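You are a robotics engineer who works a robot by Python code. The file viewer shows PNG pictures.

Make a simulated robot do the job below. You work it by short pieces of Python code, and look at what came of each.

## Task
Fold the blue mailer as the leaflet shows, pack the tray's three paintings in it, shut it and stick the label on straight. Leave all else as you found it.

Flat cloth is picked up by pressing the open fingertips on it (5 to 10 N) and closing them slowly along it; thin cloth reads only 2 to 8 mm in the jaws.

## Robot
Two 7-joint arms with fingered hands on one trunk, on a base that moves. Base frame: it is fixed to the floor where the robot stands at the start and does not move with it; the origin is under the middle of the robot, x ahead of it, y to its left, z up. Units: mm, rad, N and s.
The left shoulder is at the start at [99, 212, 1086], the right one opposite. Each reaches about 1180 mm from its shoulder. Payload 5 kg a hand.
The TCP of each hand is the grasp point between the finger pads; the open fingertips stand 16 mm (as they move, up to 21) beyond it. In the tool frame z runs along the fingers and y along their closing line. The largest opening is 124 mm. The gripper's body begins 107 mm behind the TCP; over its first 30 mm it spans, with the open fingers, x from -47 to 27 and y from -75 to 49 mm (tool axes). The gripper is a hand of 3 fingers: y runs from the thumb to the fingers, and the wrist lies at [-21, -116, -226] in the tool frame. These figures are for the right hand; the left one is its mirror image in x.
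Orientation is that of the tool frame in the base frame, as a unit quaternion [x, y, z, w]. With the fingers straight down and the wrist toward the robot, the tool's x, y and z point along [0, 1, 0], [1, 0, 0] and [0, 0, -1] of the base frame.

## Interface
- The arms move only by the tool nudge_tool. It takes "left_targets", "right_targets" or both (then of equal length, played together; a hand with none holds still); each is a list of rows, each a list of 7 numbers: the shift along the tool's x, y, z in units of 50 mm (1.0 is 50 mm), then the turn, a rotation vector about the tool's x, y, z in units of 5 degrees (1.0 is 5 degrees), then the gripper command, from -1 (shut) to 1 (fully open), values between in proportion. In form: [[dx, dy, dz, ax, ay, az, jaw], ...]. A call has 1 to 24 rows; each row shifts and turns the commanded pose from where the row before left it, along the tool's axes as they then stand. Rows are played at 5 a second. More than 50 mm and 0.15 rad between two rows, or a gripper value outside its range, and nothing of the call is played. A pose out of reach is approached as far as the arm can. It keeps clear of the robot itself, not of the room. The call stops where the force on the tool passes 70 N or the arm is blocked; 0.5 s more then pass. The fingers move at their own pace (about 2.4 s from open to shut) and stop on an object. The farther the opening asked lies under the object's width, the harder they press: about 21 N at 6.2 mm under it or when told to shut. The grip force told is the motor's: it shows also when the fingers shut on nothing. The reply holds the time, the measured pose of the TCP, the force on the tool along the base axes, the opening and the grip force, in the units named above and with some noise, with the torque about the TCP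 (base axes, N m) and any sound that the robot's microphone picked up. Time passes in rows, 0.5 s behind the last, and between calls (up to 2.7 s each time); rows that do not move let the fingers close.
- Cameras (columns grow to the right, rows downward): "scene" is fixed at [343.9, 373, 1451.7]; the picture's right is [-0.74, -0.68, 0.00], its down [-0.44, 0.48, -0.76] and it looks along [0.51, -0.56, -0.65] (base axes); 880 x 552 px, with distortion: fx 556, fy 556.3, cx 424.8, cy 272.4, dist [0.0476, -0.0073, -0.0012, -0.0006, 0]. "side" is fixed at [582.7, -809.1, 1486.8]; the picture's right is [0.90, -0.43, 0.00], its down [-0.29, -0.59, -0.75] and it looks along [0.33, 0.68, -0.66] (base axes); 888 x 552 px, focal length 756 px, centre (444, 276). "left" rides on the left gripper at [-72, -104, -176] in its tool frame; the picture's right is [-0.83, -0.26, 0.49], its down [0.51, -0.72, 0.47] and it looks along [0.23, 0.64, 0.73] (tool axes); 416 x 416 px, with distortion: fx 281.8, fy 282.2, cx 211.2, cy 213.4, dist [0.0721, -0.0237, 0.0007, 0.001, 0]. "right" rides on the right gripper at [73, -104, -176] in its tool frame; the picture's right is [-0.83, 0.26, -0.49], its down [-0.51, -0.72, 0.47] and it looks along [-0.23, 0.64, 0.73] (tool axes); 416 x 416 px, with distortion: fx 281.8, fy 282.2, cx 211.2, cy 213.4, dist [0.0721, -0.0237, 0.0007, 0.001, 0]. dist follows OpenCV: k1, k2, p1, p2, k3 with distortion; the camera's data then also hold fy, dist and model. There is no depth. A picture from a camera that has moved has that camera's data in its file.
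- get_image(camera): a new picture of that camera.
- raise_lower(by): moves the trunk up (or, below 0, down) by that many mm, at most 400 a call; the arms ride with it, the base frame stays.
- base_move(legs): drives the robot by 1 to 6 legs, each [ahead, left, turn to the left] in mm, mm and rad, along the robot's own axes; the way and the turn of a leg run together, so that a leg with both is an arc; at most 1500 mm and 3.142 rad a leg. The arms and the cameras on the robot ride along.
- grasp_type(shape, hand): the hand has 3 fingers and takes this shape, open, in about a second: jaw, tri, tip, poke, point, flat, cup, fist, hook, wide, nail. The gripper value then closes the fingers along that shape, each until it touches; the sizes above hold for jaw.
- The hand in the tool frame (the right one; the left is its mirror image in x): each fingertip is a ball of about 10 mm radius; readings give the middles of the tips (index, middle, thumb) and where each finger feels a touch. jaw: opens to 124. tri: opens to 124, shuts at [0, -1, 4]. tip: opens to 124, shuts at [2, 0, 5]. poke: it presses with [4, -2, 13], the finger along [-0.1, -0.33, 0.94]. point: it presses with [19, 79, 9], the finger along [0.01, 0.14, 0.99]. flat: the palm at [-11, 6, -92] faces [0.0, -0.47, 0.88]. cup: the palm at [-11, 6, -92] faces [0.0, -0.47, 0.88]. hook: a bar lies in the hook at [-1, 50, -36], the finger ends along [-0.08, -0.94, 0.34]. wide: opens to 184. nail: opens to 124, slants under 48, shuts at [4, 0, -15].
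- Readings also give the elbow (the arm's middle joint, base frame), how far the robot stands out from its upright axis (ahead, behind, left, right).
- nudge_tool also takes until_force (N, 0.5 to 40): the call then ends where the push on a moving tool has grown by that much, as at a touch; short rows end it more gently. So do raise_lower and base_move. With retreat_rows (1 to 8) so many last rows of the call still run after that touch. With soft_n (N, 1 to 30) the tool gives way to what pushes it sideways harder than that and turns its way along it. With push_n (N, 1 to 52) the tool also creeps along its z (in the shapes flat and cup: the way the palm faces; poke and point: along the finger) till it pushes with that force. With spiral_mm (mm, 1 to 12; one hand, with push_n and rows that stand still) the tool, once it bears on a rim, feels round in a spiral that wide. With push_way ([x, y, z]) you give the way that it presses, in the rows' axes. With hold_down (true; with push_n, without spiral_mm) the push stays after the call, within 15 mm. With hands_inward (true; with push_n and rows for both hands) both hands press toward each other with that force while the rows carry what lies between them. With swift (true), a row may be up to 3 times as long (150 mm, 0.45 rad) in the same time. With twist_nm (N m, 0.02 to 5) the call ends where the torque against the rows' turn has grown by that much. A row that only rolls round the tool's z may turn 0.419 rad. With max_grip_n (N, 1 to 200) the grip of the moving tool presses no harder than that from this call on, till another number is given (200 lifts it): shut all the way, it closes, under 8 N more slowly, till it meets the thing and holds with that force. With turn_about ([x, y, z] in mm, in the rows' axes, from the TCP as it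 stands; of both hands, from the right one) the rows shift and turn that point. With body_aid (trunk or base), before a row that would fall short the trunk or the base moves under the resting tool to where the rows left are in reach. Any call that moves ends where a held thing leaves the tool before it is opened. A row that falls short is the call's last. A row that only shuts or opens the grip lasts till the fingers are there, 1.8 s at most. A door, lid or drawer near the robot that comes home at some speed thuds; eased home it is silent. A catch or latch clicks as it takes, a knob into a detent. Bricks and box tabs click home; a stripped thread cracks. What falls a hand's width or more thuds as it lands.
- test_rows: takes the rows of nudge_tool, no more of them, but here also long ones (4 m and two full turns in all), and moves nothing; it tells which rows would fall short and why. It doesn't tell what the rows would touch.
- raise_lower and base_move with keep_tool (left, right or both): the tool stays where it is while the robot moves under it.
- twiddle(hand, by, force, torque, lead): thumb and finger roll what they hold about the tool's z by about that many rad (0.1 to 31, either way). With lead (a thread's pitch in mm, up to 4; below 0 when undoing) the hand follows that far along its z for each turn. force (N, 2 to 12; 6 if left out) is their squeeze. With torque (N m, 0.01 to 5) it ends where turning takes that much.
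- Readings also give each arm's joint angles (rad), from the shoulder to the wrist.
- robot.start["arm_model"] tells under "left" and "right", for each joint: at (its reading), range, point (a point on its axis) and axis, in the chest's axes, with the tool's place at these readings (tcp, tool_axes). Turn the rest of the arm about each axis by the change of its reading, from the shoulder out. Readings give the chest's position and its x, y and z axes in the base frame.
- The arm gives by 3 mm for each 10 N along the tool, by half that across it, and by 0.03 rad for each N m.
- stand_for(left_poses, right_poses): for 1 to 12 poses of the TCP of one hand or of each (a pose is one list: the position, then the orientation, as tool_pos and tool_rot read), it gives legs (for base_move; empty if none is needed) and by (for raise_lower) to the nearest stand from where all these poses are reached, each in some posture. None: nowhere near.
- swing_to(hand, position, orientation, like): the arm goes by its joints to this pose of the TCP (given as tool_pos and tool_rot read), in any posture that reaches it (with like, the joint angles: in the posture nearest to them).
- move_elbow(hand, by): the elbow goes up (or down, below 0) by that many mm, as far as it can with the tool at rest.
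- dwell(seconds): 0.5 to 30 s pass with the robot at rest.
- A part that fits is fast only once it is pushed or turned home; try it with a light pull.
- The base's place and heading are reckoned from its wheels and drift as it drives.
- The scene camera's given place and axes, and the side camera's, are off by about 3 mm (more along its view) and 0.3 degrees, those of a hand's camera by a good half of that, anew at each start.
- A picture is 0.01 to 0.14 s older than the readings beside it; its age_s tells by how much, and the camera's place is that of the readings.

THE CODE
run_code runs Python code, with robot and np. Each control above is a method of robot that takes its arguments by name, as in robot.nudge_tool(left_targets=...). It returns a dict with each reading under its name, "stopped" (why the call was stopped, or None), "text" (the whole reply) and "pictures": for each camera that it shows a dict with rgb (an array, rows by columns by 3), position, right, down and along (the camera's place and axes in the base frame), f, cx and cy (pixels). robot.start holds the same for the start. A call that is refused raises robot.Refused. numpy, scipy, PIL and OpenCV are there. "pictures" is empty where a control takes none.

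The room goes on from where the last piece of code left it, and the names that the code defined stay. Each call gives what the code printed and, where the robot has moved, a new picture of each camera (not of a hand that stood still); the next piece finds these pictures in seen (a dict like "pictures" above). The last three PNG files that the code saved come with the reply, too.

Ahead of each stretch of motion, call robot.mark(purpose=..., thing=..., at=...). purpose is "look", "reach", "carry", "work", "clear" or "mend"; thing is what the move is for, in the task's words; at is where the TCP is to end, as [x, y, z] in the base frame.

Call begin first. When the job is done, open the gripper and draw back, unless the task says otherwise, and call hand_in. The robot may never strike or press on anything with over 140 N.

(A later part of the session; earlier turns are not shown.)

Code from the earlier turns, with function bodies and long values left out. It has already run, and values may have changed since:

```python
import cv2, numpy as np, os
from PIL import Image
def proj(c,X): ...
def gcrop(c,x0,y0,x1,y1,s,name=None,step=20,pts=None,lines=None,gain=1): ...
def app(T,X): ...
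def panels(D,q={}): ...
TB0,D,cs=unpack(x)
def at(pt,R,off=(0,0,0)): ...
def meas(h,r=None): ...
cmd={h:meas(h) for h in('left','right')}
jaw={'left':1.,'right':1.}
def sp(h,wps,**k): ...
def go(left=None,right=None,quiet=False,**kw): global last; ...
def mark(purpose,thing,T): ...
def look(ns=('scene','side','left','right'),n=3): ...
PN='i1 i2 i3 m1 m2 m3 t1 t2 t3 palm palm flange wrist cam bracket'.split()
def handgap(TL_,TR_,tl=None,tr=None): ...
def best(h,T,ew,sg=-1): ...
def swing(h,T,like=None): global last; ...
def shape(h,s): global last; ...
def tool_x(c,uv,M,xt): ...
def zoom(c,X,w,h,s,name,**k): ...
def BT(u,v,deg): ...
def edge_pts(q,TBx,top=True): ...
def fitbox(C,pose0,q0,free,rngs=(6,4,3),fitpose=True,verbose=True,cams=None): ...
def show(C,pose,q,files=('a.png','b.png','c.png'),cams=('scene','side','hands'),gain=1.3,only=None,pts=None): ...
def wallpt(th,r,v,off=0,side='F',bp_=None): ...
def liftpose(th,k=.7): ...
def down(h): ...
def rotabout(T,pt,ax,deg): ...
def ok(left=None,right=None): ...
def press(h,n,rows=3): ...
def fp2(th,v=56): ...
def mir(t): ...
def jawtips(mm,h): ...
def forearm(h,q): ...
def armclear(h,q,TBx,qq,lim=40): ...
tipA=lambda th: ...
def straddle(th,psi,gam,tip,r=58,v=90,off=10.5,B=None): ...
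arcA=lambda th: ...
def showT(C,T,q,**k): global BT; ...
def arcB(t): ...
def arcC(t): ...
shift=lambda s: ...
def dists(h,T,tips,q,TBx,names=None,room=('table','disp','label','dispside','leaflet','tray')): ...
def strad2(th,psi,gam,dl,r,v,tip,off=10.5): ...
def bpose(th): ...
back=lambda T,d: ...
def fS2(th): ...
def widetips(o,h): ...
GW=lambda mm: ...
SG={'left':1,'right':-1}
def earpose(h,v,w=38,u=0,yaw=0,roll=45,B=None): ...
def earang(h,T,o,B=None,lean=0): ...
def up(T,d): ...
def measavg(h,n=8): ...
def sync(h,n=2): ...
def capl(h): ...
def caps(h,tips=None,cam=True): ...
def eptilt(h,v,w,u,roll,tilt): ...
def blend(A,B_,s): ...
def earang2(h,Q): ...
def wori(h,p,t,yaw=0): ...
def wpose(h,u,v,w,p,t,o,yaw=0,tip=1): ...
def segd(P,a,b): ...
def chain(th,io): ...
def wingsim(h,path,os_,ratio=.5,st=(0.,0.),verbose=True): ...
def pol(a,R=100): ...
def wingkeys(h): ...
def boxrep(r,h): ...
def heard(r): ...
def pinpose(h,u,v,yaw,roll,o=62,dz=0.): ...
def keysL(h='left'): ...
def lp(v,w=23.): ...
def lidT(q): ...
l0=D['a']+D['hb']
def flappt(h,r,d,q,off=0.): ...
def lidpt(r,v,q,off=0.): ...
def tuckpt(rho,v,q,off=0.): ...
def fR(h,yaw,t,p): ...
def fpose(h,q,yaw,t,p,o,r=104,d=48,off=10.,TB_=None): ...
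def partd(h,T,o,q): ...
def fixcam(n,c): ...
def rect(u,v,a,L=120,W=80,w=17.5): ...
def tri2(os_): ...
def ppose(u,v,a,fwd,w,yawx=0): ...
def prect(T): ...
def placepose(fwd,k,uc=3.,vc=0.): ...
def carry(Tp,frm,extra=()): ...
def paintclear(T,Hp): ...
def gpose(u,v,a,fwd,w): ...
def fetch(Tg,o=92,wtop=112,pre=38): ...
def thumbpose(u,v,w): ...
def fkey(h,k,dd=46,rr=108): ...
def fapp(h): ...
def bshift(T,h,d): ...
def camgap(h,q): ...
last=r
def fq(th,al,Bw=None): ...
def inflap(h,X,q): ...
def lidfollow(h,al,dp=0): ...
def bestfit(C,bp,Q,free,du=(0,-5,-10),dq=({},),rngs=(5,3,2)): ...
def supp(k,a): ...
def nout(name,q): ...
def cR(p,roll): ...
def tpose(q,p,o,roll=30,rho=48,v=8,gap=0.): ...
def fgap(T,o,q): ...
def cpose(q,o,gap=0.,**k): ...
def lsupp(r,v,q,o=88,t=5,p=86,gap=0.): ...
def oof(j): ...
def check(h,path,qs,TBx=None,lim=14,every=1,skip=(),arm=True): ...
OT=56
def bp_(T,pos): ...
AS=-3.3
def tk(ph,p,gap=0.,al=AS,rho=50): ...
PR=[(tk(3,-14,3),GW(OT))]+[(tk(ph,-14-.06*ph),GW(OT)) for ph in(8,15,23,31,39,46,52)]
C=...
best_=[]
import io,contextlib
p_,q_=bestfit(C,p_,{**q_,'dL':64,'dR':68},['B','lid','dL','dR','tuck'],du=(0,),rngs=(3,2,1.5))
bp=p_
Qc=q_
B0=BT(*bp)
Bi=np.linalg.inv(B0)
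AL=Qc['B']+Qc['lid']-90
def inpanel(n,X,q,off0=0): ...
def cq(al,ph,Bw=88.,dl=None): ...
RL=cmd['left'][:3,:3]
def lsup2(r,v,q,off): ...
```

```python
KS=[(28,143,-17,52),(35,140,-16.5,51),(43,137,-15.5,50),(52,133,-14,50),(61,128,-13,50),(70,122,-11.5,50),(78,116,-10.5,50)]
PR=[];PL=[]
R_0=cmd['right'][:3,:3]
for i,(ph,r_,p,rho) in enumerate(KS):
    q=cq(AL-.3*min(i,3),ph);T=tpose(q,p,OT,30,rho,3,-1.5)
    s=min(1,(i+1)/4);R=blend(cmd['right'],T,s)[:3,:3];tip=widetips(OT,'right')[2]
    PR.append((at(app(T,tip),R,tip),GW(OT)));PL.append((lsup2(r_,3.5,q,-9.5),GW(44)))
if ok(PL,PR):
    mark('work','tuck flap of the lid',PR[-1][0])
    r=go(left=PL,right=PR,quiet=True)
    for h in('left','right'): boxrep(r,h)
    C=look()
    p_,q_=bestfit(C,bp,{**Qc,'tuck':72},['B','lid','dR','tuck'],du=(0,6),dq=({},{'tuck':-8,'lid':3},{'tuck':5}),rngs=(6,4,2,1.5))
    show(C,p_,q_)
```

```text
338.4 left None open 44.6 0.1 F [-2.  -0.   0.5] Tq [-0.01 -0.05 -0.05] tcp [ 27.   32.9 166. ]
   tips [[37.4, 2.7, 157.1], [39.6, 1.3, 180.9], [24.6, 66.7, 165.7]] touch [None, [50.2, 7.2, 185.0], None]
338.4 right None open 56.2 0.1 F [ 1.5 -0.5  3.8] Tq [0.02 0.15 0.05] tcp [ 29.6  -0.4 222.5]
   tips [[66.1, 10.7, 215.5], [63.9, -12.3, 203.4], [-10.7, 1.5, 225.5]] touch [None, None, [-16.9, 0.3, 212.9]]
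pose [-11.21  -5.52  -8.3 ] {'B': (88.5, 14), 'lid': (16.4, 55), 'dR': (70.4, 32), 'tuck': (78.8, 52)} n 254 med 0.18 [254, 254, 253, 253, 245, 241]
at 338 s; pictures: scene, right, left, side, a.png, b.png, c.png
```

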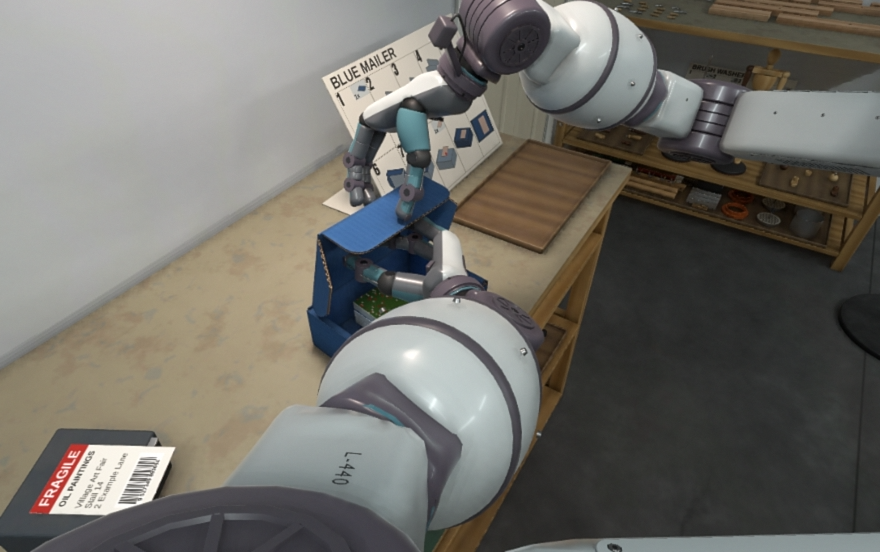

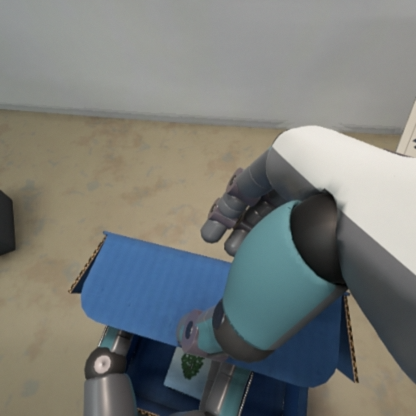

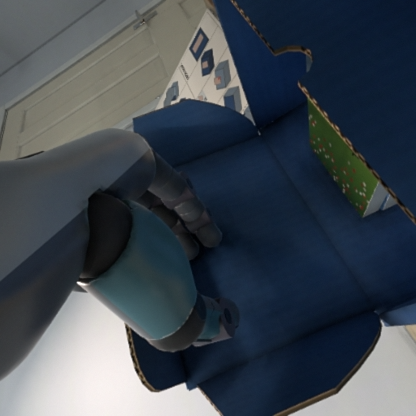

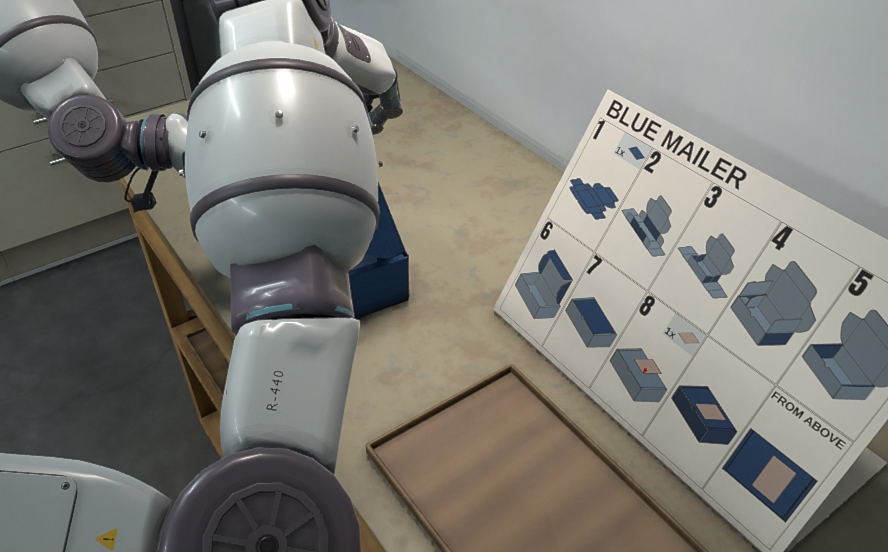

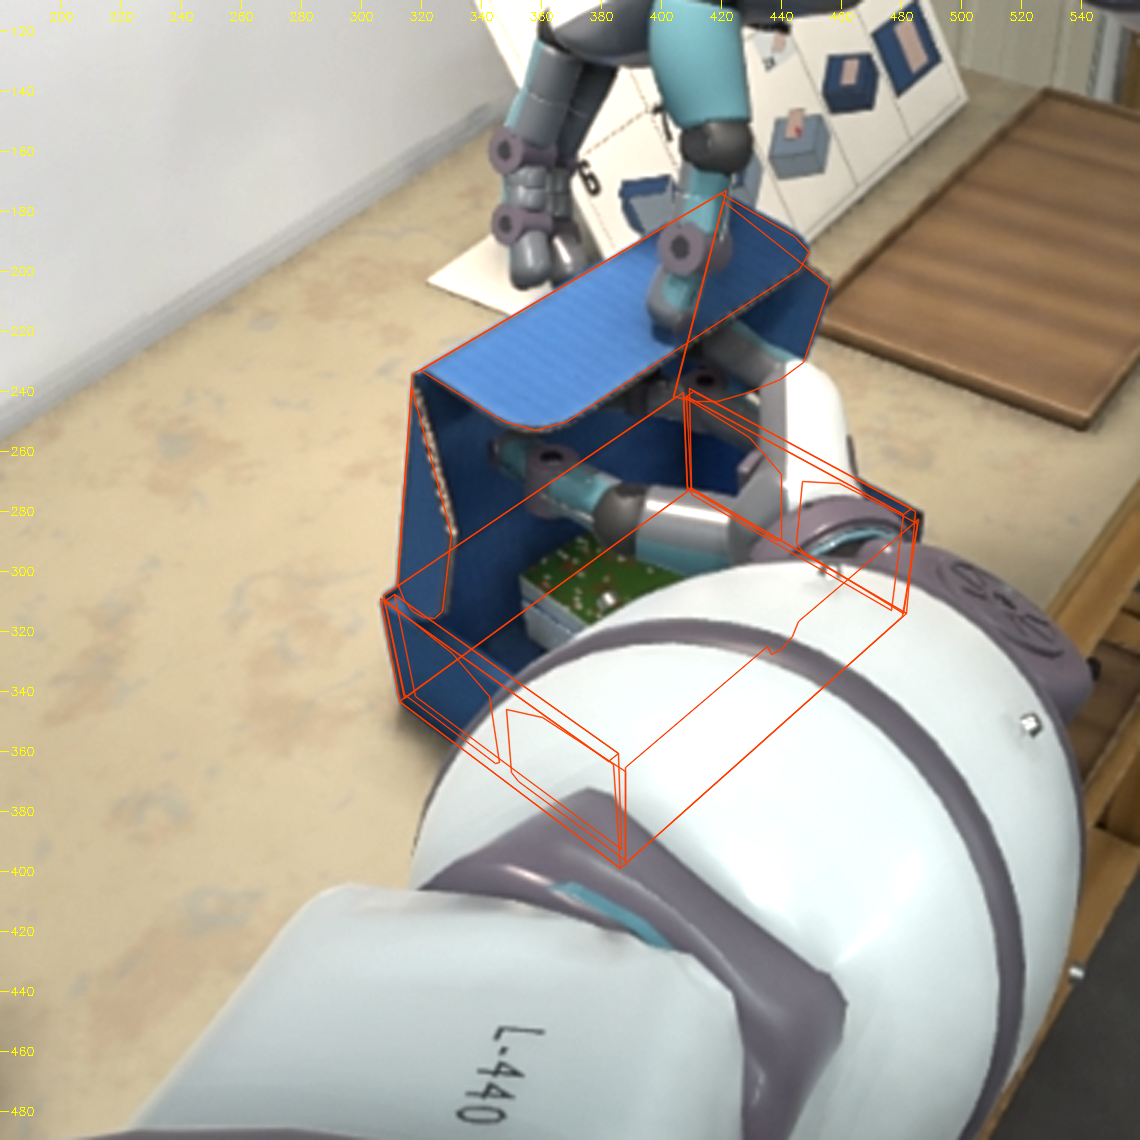

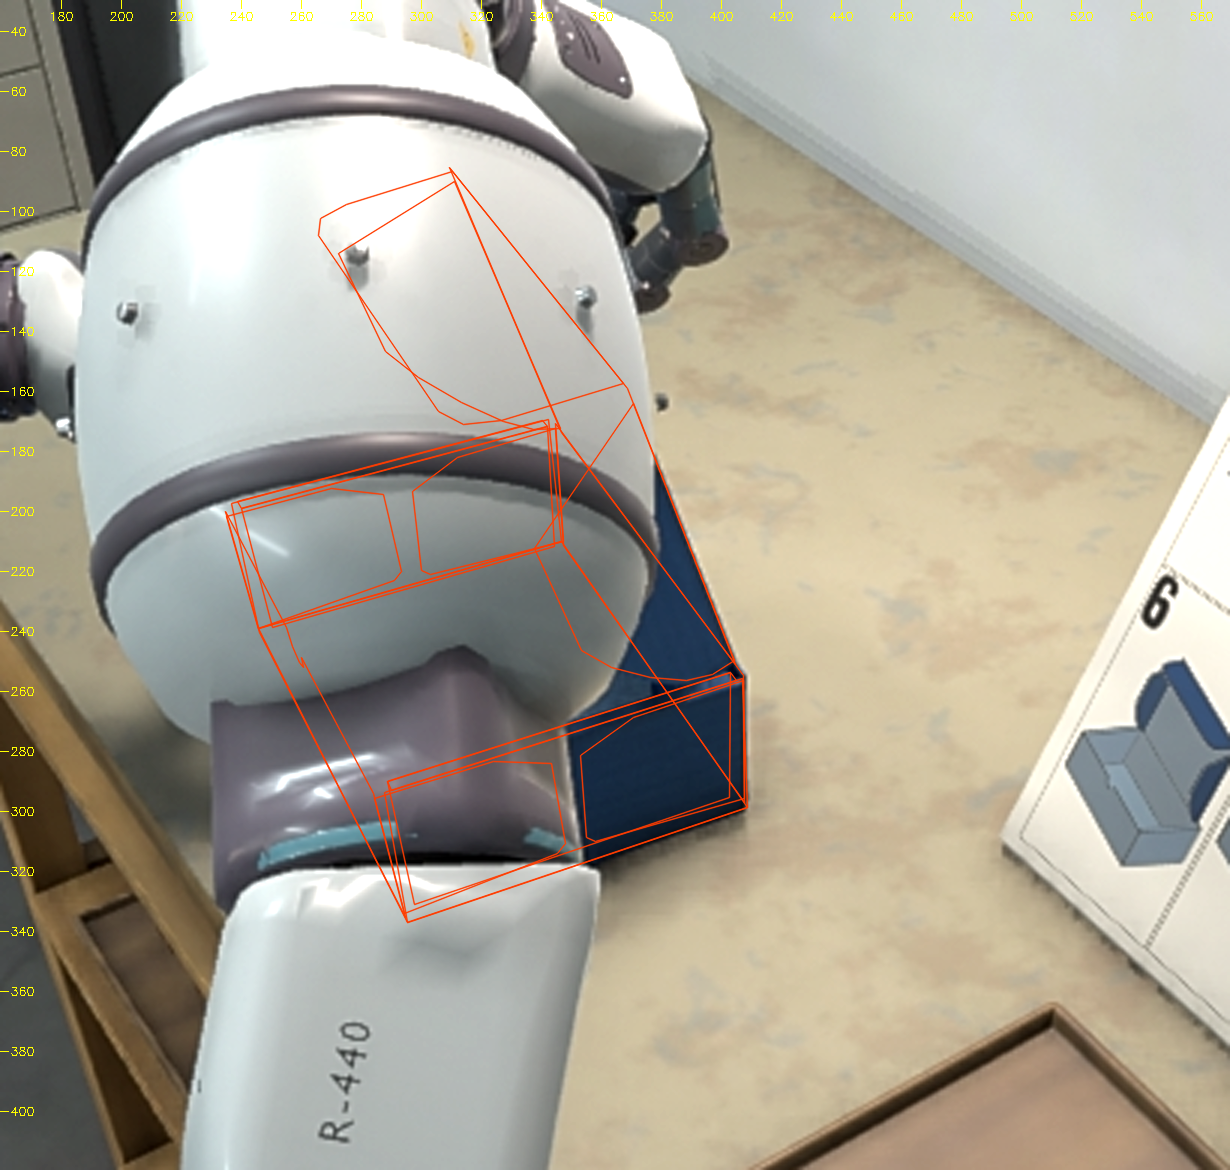

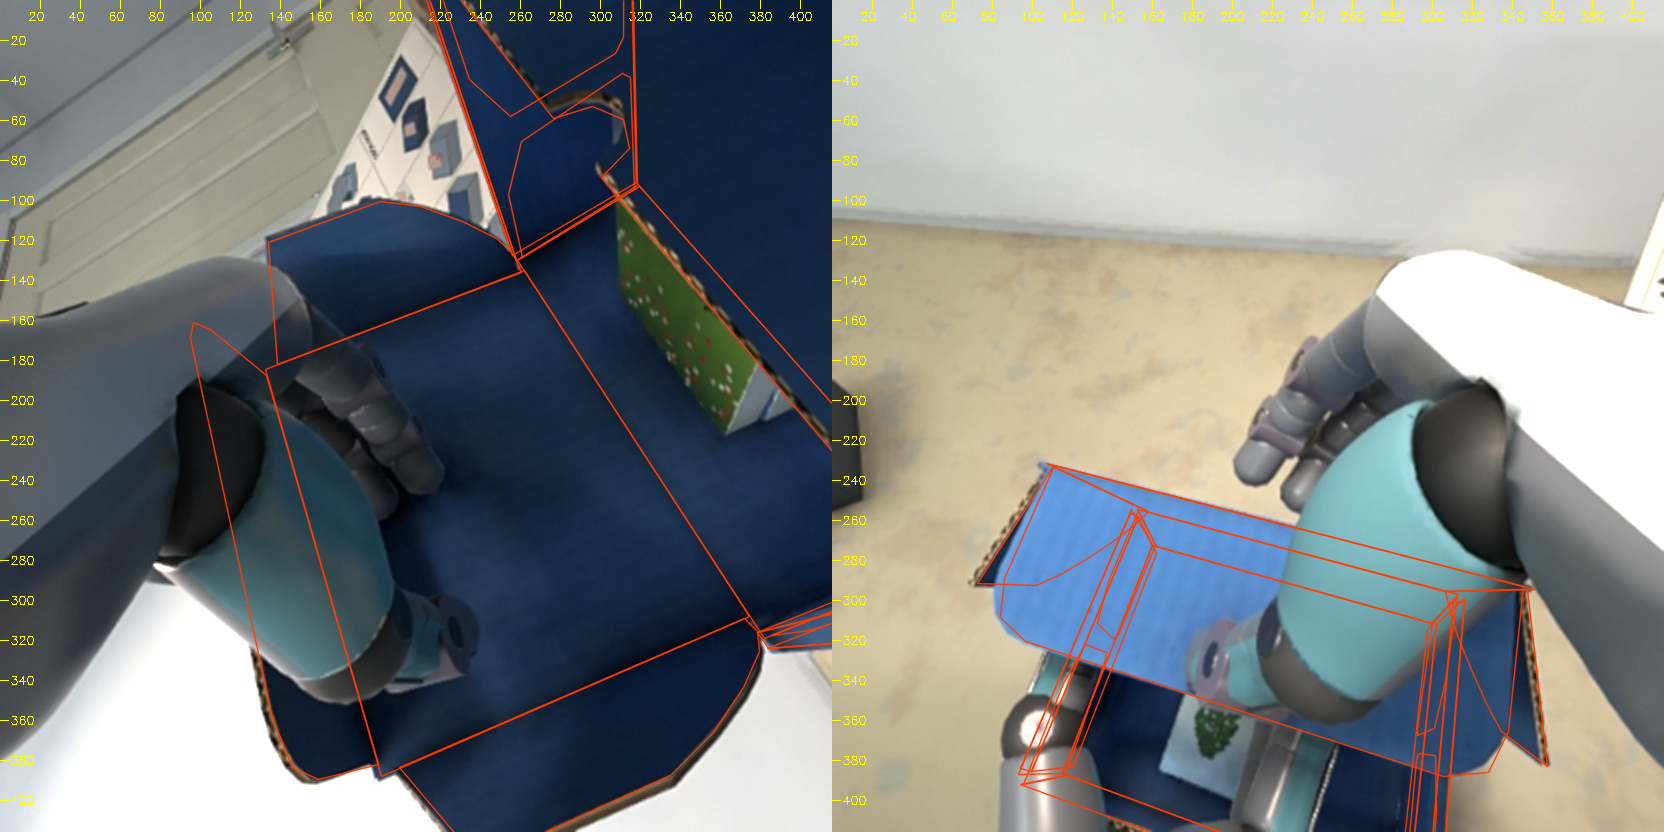

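```python
def setbox(p,q):
    global bp,Qc,B0,Bi,AL
    bp=p;Qc=q;B0=BT(*bp);Bi=np.linalg.inv(B0);AL=Qc['B']+Qc['lid']-90
setbox(p_,q_);print(AL)
for h,n,k in(('left','lid',1),('right','tuck',2)):
    M=meas(h);print(h,'touch',inpanel(n,app(M,last[h+'_touch'][k]),Qc),'tip',inpanel(n,app(M,last[h+'_fingertips'][k]),Qc),'cmd tip',inpanel(n,app(cmd[h],widetips(oof(jaw[h]),h)[k]),Qc))
KS=[(83,109,-10,52),(89,104,-9,50),(95,99,-8,49),(100,96,-7,49),(102,95,-7,49)]
PR=[];PL=[]
for i,(ph,r_,p,rho) in enumerate(KS):
    q=cq(AL,ph,88.5);T=tpose(q,p,OT,30,rho,2,0);TL=lsup2(r_,3,q,-10.5)
    PR.append((T,GW(OT)));PL.append((TL,GW(44)))
    print(ph,'R',fgap(T,OT,q),'L',{k:round(x,1) for k,x in partd('left',TL,44,q).items()})
if ok(PL,PR):
    mark('work','tuck flap of the lid',PR[-1][0])
    r=go(left=PL,right=PR,quiet=True)
    for h in('left','right'): boxrep(r,h)
    C=look()
    p_,q_=bestfit(C,bp,{**Qc,'tuck':98},['B','lid','dR','tuck'],du=(0,5),dq=({},{'tuck':-6,'lid':2},{'tuck':4}),rngs=(6,4,2,1.5))
    show(C,p_,q_,files=('a.png','c.png'),cams=('scene','hands'))
```

```text
14.968669948823958
left touch [118.9   8.3  -2.5] tip [117.7   2.2 -13.8] cmd tip [117.1   4.4 -13. ]
right touch [61.4  0.1  1.4] tip [54.4  1.4 13.6] cmd tip [53.2  3.  13.1]
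83 R [(np.float64(10.4), 140), (np.float64(4.9), 128)] L {'f_lid': -1.0, 'mtip': -1.0, 'f_flap': 83.1, 'f_tuck': 13.9, 't_flap': 29.6, 't_lid': 18.4, 'body': 17.5, 'walls': 67.0}
89 R [(np.float64(11.2), 135), (np.float64(5.9), 123)] L {'f_lid': -1.0, 'mtip': -1.0, 'f_flap': 83.1, 'f_tuck': 12.1, 't_flap': 29.6, 't_lid': 18.4, 'body': 16.5, 'walls': 62.4}
95 R [(np.float64(11.6), 130), (np.float64(6.6), 118)] L {'f_lid': -1.0, 'mtip': -1.0, 'f_flap': 83.1, 'f_tuck': 10.4, 't_flap': 29.6, 't_lid': 18.4, 'body': 16.2, 'walls': 57.8}
100 R [(np.float64(11.8), 126), (np.float64(6.9), 114)] L {'f_lid': -1.0, 'mtip': -1.0, 'f_flap': 83.1, 'f_tuck': 8.2, 't_flap': 29.6, 't_lid': 18.4, 'body': 16.4, 'walls': 55.0}
102 R [(np.float64(11.8), 124), (np.float64(7.0), 112)] L {'f_lid': -1.0, 'mtip': -1.0, 'f_flap': 83.1, 'f_tuck': 7.3, 't_flap': 29.6, 't_lid': 18.4, 'body': 16.6, 'walls': 54.1}
340.0 left None open 44.1 0.1 F [-1.1 -0.2  0.2] Tq [-0.01 -0.07 -0.01] tcp [ 29.3  33.  145.6]
   tips [[40.2, 3.0, 136.7], [42.5, 2.9, 160.7], [26.2, 66.7, 145.3]] touch [None, [53.0, 8.7, 164.2], None]
340.0 right None open 55.5 0.0 F [0.  0.2 2.7] Tq [0.01 0.14 0.  ] tcp [ 32.3  -0.7 202.4]
   tips [[69.1, 10.5, 197.7], [67.8, -12.5, 185.5], [-6.9, 2.0, 203.9]] touch [None, None, [-8.5, 0.7, 192.5]]
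pose [-11.51  -5.86  -8.4 ] {'B': (88.1, 15), 'lid': (15.5, 67), 'dR': (71.2, 42), 'tuck': (99.1, 33)} n 264 med 0.14 [264, 264, 258, 250, 247, 240]
at 340 s; pictures: scene, right, left, side, a.png, c.png
```

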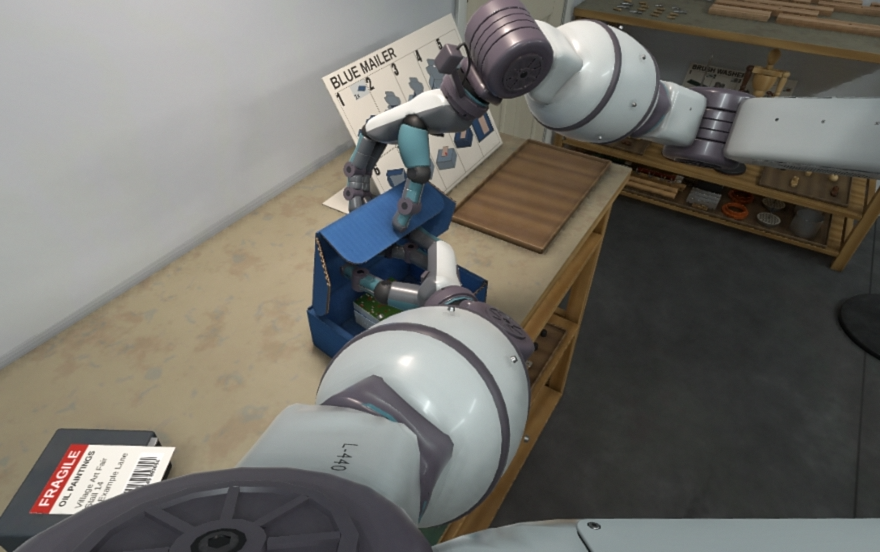

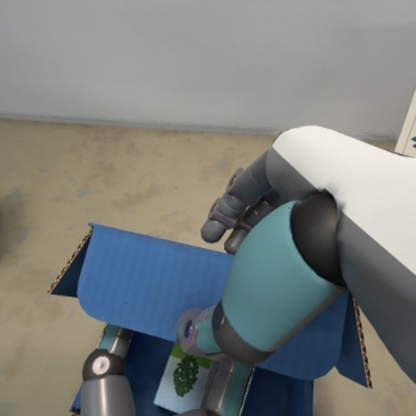

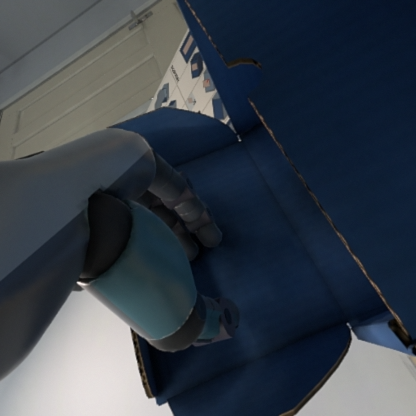

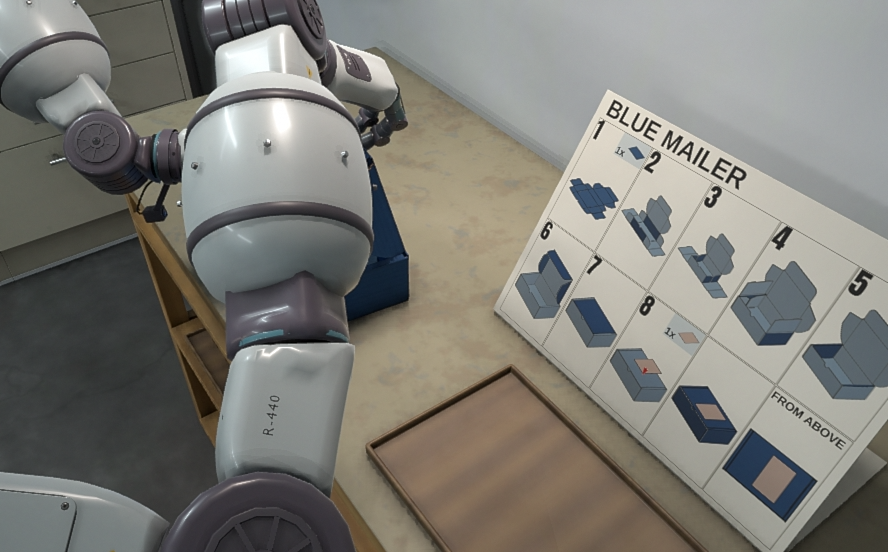

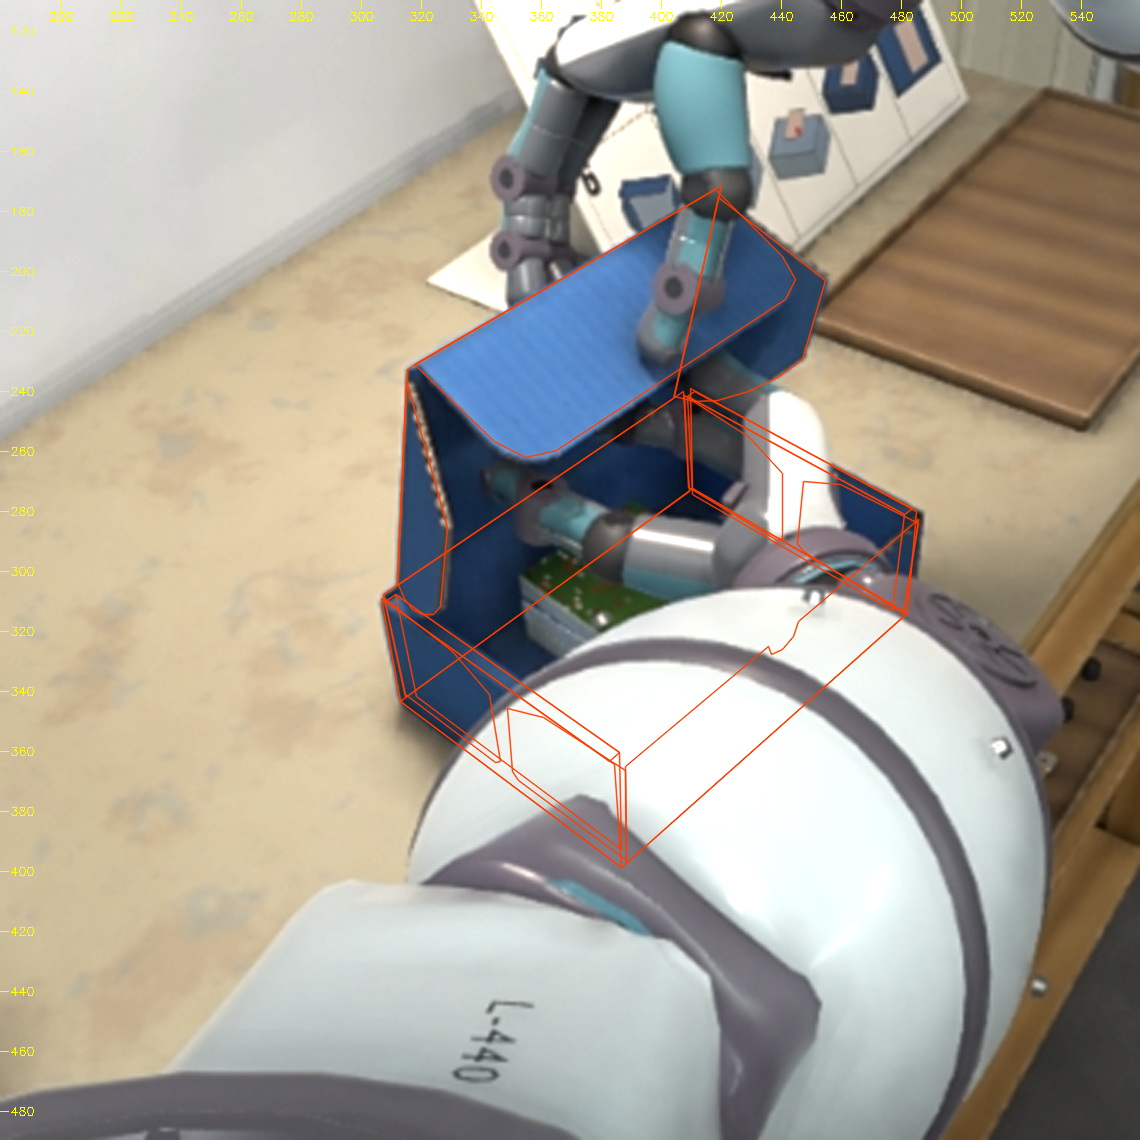

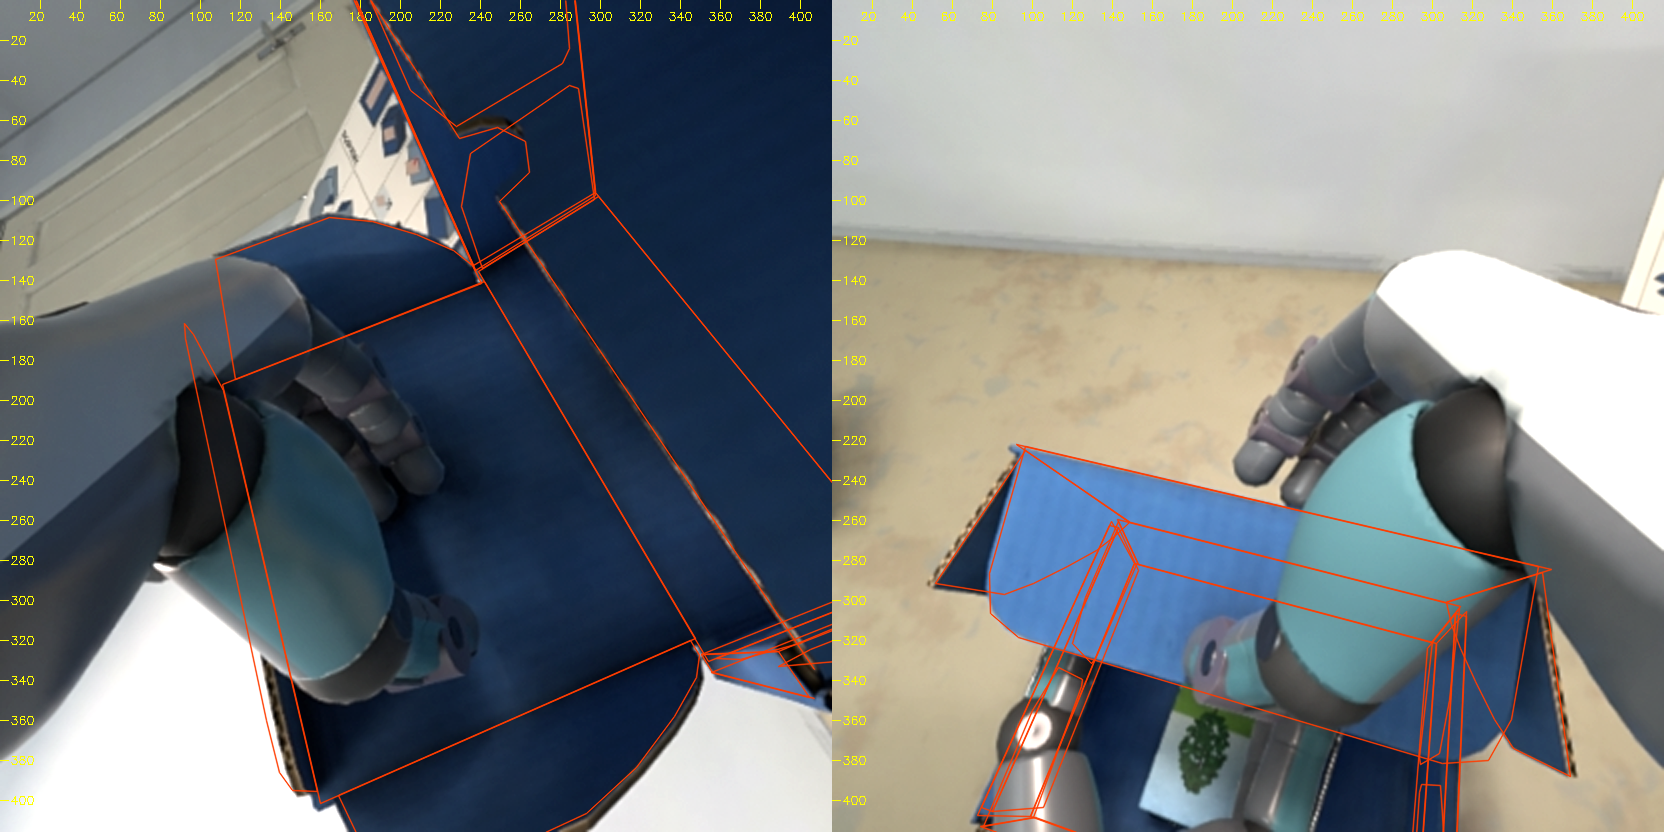

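```python
setbox(p_,q_)
C6=look(('left','scene','side'),n=8)
a=gcrop(C6['left'],300,280,416,396,8,None,gain=2.6)
b=gcrop(C6['left'],180,70,296,186,8,None,gain=2.6)
Image.fromarray(np.hstack([a,b])).save('a.png')
a=gcrop(C6['scene'],296,280,356,340,14,None,gain=1.6,step=10)
b=gcrop(C6['side'],360,220,420,280,14,None,gain=2.6,step=10)
Image.fromarray(np.hstack([a,b])).save('b.png')
print(C6['left']['position'],app(Bi,C6['left']['position']))
```

```text
[-167.22527112  115.69826643   88.10975711] [-171.7951362    97.52101301   87.10975711]
at 340 s; pictures: a.png, b.png
```

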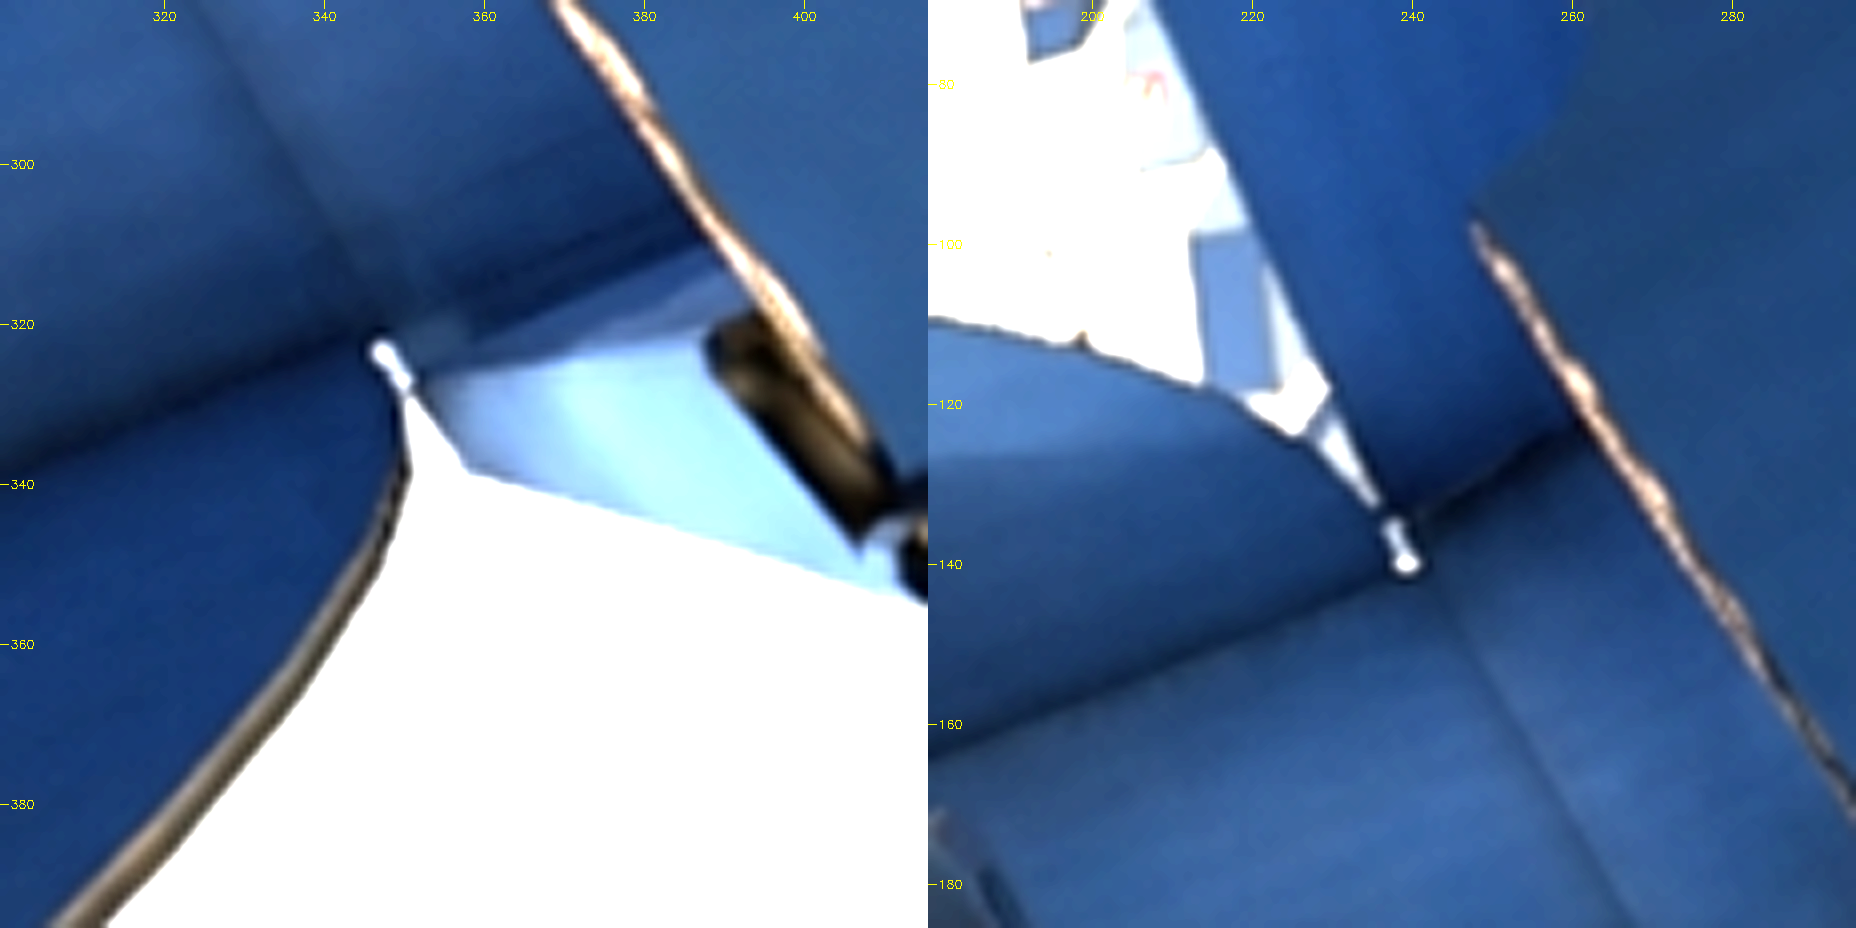

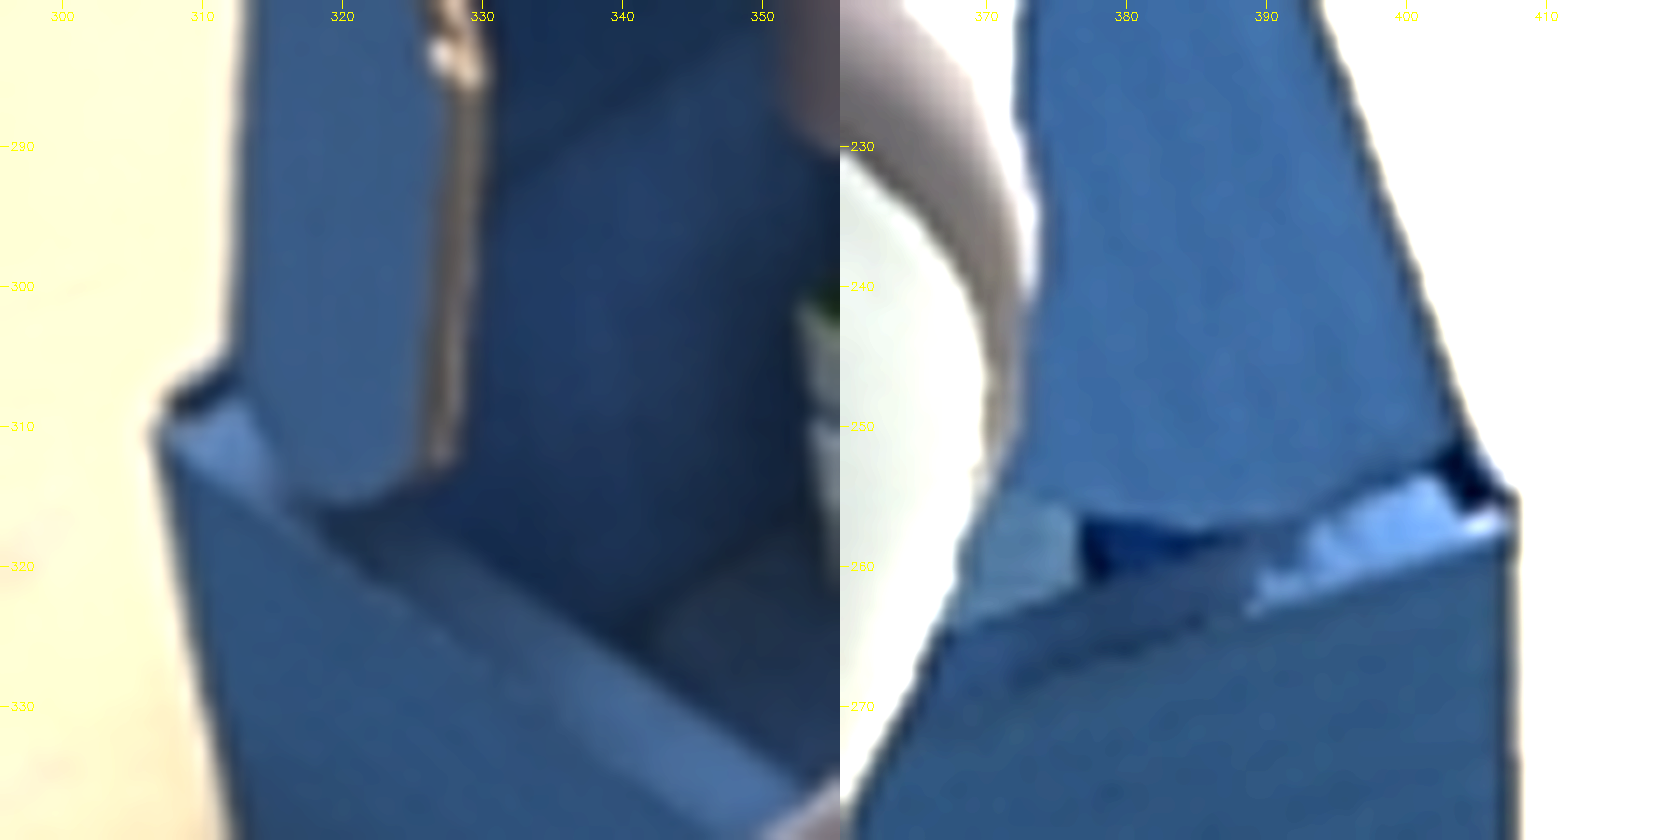

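```python
from scipy.ndimage import map_coordinates
def flapimg(c,h,q,r0=-10,r1=70,d0=-8,d1=66,s=10,off=0):
    n='dL' if h=='left' else 'dR';T=B0@panels(D,q)[n][0]
    rr,dd=np.meshgrid(np.arange(r0,r1,1/s),np.arange(d0,d1,1/s))
    P=np.stack([l0+rr,SG[h]*(D['lw']+dd),np.full_like(rr,off)],-1).reshape(-1,3)
    U=proj(c,app(T,P)).reshape(*rr.shape,2).astype(np.float32)
    im=cv2.remap(np.ascontiguousarray(c['rgb']),U[...,0],U[...,1],cv2.INTER_CUBIC)
    im=np.clip(im.astype(float)*1.3,0,255).astype(np.uint8)
    f=lambda r,d:(int((r-r0)*s),int((d-d0)*s))
    for r in range(0,r1,10): cv2.line(im,f(r,d0),f(r,d0+2),(255,255,0),1);cv2.putText(im,str(r),f(r,d0+4),0,.5,(255,255,0),1)
    for d in range(0,d1,10): cv2.line(im,f(r0,d),f(r0+2,d),(255,255,0),1);cv2.putText(im,str(d),f(r0+2,d),0,.5,(255,255,0),1)
    O=[(2,0),(5,12),(13,24),(29,39),(48,53),(66,62)]
    for a,b in zip(O[:-1],O[1:]): cv2.line(im,f(*a),f(*b),(255,60,0),1,cv2.LINE_AA)
    return im
Image.fromarray(np.hstack([flapimg(C6['left'],'right',Qc,off=1),flapimg(C6['left'],'left',{**Qc,'dL':63},off=0)])).save('a.png')
```

```text
at 340 s; pictures: a.png
```

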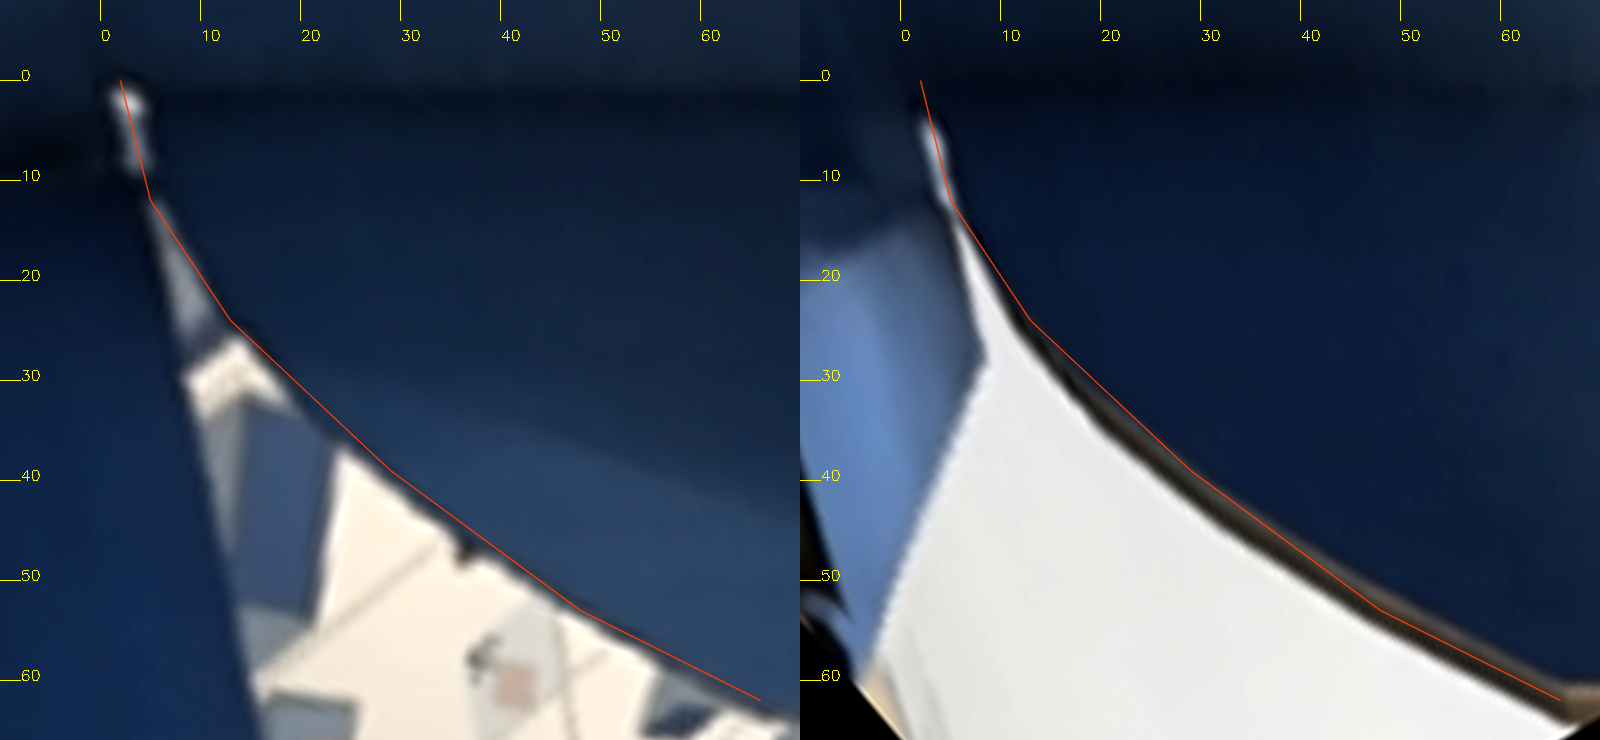

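```python
MT=widetips(44,'left')[1]
def lat(P,R=None,tip=None): return at(app(B0,P),RL if R is None else R,MT if tip is None else tip)
qh=lambda th,al=15.:{**cq(al,98,88.3),'dR':th,'dL':64}
for th in(71,80,90,100,112,115):
    for d in(46,):
        q=qh(th);P=flappt('right',101,d,q,1+9);T=lat(P)
        ds,ID,X=dists('left',T,widetips(44,'left'),q,B0,room=())
        print(th,P.round(),{n:(PN[ID[ds[n].argmin()]],round(float(ds[n].min()),1)) for n in('dR','tuck','lid','F','sR')},[inflap('right',app(T,t),q) for t in widetips(44,'left')[:2]],handgap(T,cmd['right'],widetips(44,'left'),widetips(56,'right')))
```

```text
71 [  14. -121.  158.] {'dR': ('i3', -4.0), 'tuck': ('t2', 31.2), 'lid': ('m3', 35.6), 'F': ('t1', 56.3), 'sR': ('i3', 51.0)} [array([77.7, 54.6,  7.5]), array([101.,  46.,  10.])] ('t3', 't3', 62)
80 [  11. -115.  157.] {'dR': ('i3', -2.7), 'tuck': ('t2', 32.9), 'lid': ('m3', 35.6), 'F': ('t1', 55.3), 'sR': ('i3', 49.1)} [array([77.7, 54.9,  8.8]), array([101.,  46.,  10.])] ('t3', 't3', 58)
90 [   8. -107.  156.] {'dR': ('m3', -1.5), 'tuck': ('m3', 33.7), 'lid': ('m3', 35.6), 'F': ('palm', 53.0), 'sR': ('i3', 48.1)} [array([77.7, 55. , 10.4]), array([101.,  46.,  10.])] ('t3', 't3', 54)
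100 [  7. -99. 156.] {'dR': ('m3', -1.5), 'tuck': ('m3', 31.0), 'lid': ('m3', 35.6), 'F': ('palm', 50.9), 'sR': ('i3', 47.9)} [array([77.7, 54.8, 12. ]), array([101.,  46.,  10.])] ('t3', 't3', 49)
112 [  8. -89. 156.] {'dR': ('m3', -1.5), 'tuck': ('m2', 26.8), 'lid': ('m3', 34.9), 'F': ('palm', 49.4), 'sR': ('i2', 48.1)} [array([77.7, 54.2, 13.7]), array([101.,  46.,  10.])] ('t3', 't3', 44)
115 [  8. -87. 156.] {'dR': ('m3', -1.5), 'tuck': ('m2', 25.7), 'lid': ('m3', 34.4), 'F': ('palm', 49.3), 'sR': ('i2', 48.3)} [array([77.7, 54. , 14.2]), array([101.,  46.,  10.])] ('t3', 't3', 43)
at 340 s; pictures: none, as the robot has not moved
```

```python
q=qh(71)
P0=app(Bi@cmd['left'],MT);print(P0)
PH=flappt('right',105,46,q,1+9+8);print(PH)
wps=[(lat((0,-12,159)),None),(lat((-31,-62,158)),None),(lat((-36,-118,158)),None),(lat((-16,-137,159)),None),(lat(PH),None)]
PL=sp('left',wps,step=30,off=MT)
ql=check('left',PL,q,lim=16)
print([handgap(a[0],cmd['right'],widetips(44,'left'),widetips(56,'right'))[2] for a in PL])
print(ok(PL))
```

```text
[ 44.11876939   3.45503432 159.83240206]
[  15.2759947  -129.05911731  162.44308344]
l 0 [ 15.  30. 144.] o44 {'lid': ('m3', 14.1), 'tuck': ('m1', 12.8)} cam 44.4 {}  [ 2.3  0.7 -2.3  2.2  2.6  1.  -2.4]
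l 1 [-11.  19. 144.] o44 {'tuck': ('m2', 15.6)} cam 44.4 {}  [ 2.3  0.7 -2.3  2.2  2.6  1.  -2.5]
l 2 [-31.  -1. 143.] o44 {} cam 44.4 {}  [ 2.3  0.7 -2.3  2.3  2.6  1.1 -2.5]
l 3 [-44. -29. 143.] o44 {} cam 44.4 {}  [ 2.2  0.6 -2.3  2.3  2.6  1.2 -2.5]
l 4 [-49. -58. 143.] o44 {} cam 44.4 {}  [ 2.2  0.6 -2.3  2.3  2.7  1.2 -2.6]
l 5 [-50. -87. 143.] o44 {} cam 44.4 {}  [ 2.2  0.5 -2.2  2.3  2.7  1.3 -2.6]
l 6 [ -29. -107.  144.] o44 {'dR': ('m3', 10.7)} cam 44.4 {}  [ 2.2  0.5 -2.2  2.2  2.8  1.2 -2.6]
l 7 [  -9. -103.  146.] o44 {'dR': ('i3', 4.7)} cam 44.4 {}  [ 2.2  0.5 -2.2  2.2  2.8  1.2 -2.6]
l 8 [  2. -99. 147.] o44 {'dR': ('i3', 4.0)} cam 44.4 {}  [ 2.2  0.5 -2.2  2.1  2.8  1.2 -2.5]
[25, 24, 33, 48, 56, 71, 77, 69, 65]
True
at 340 s; pictures: scene, side
```

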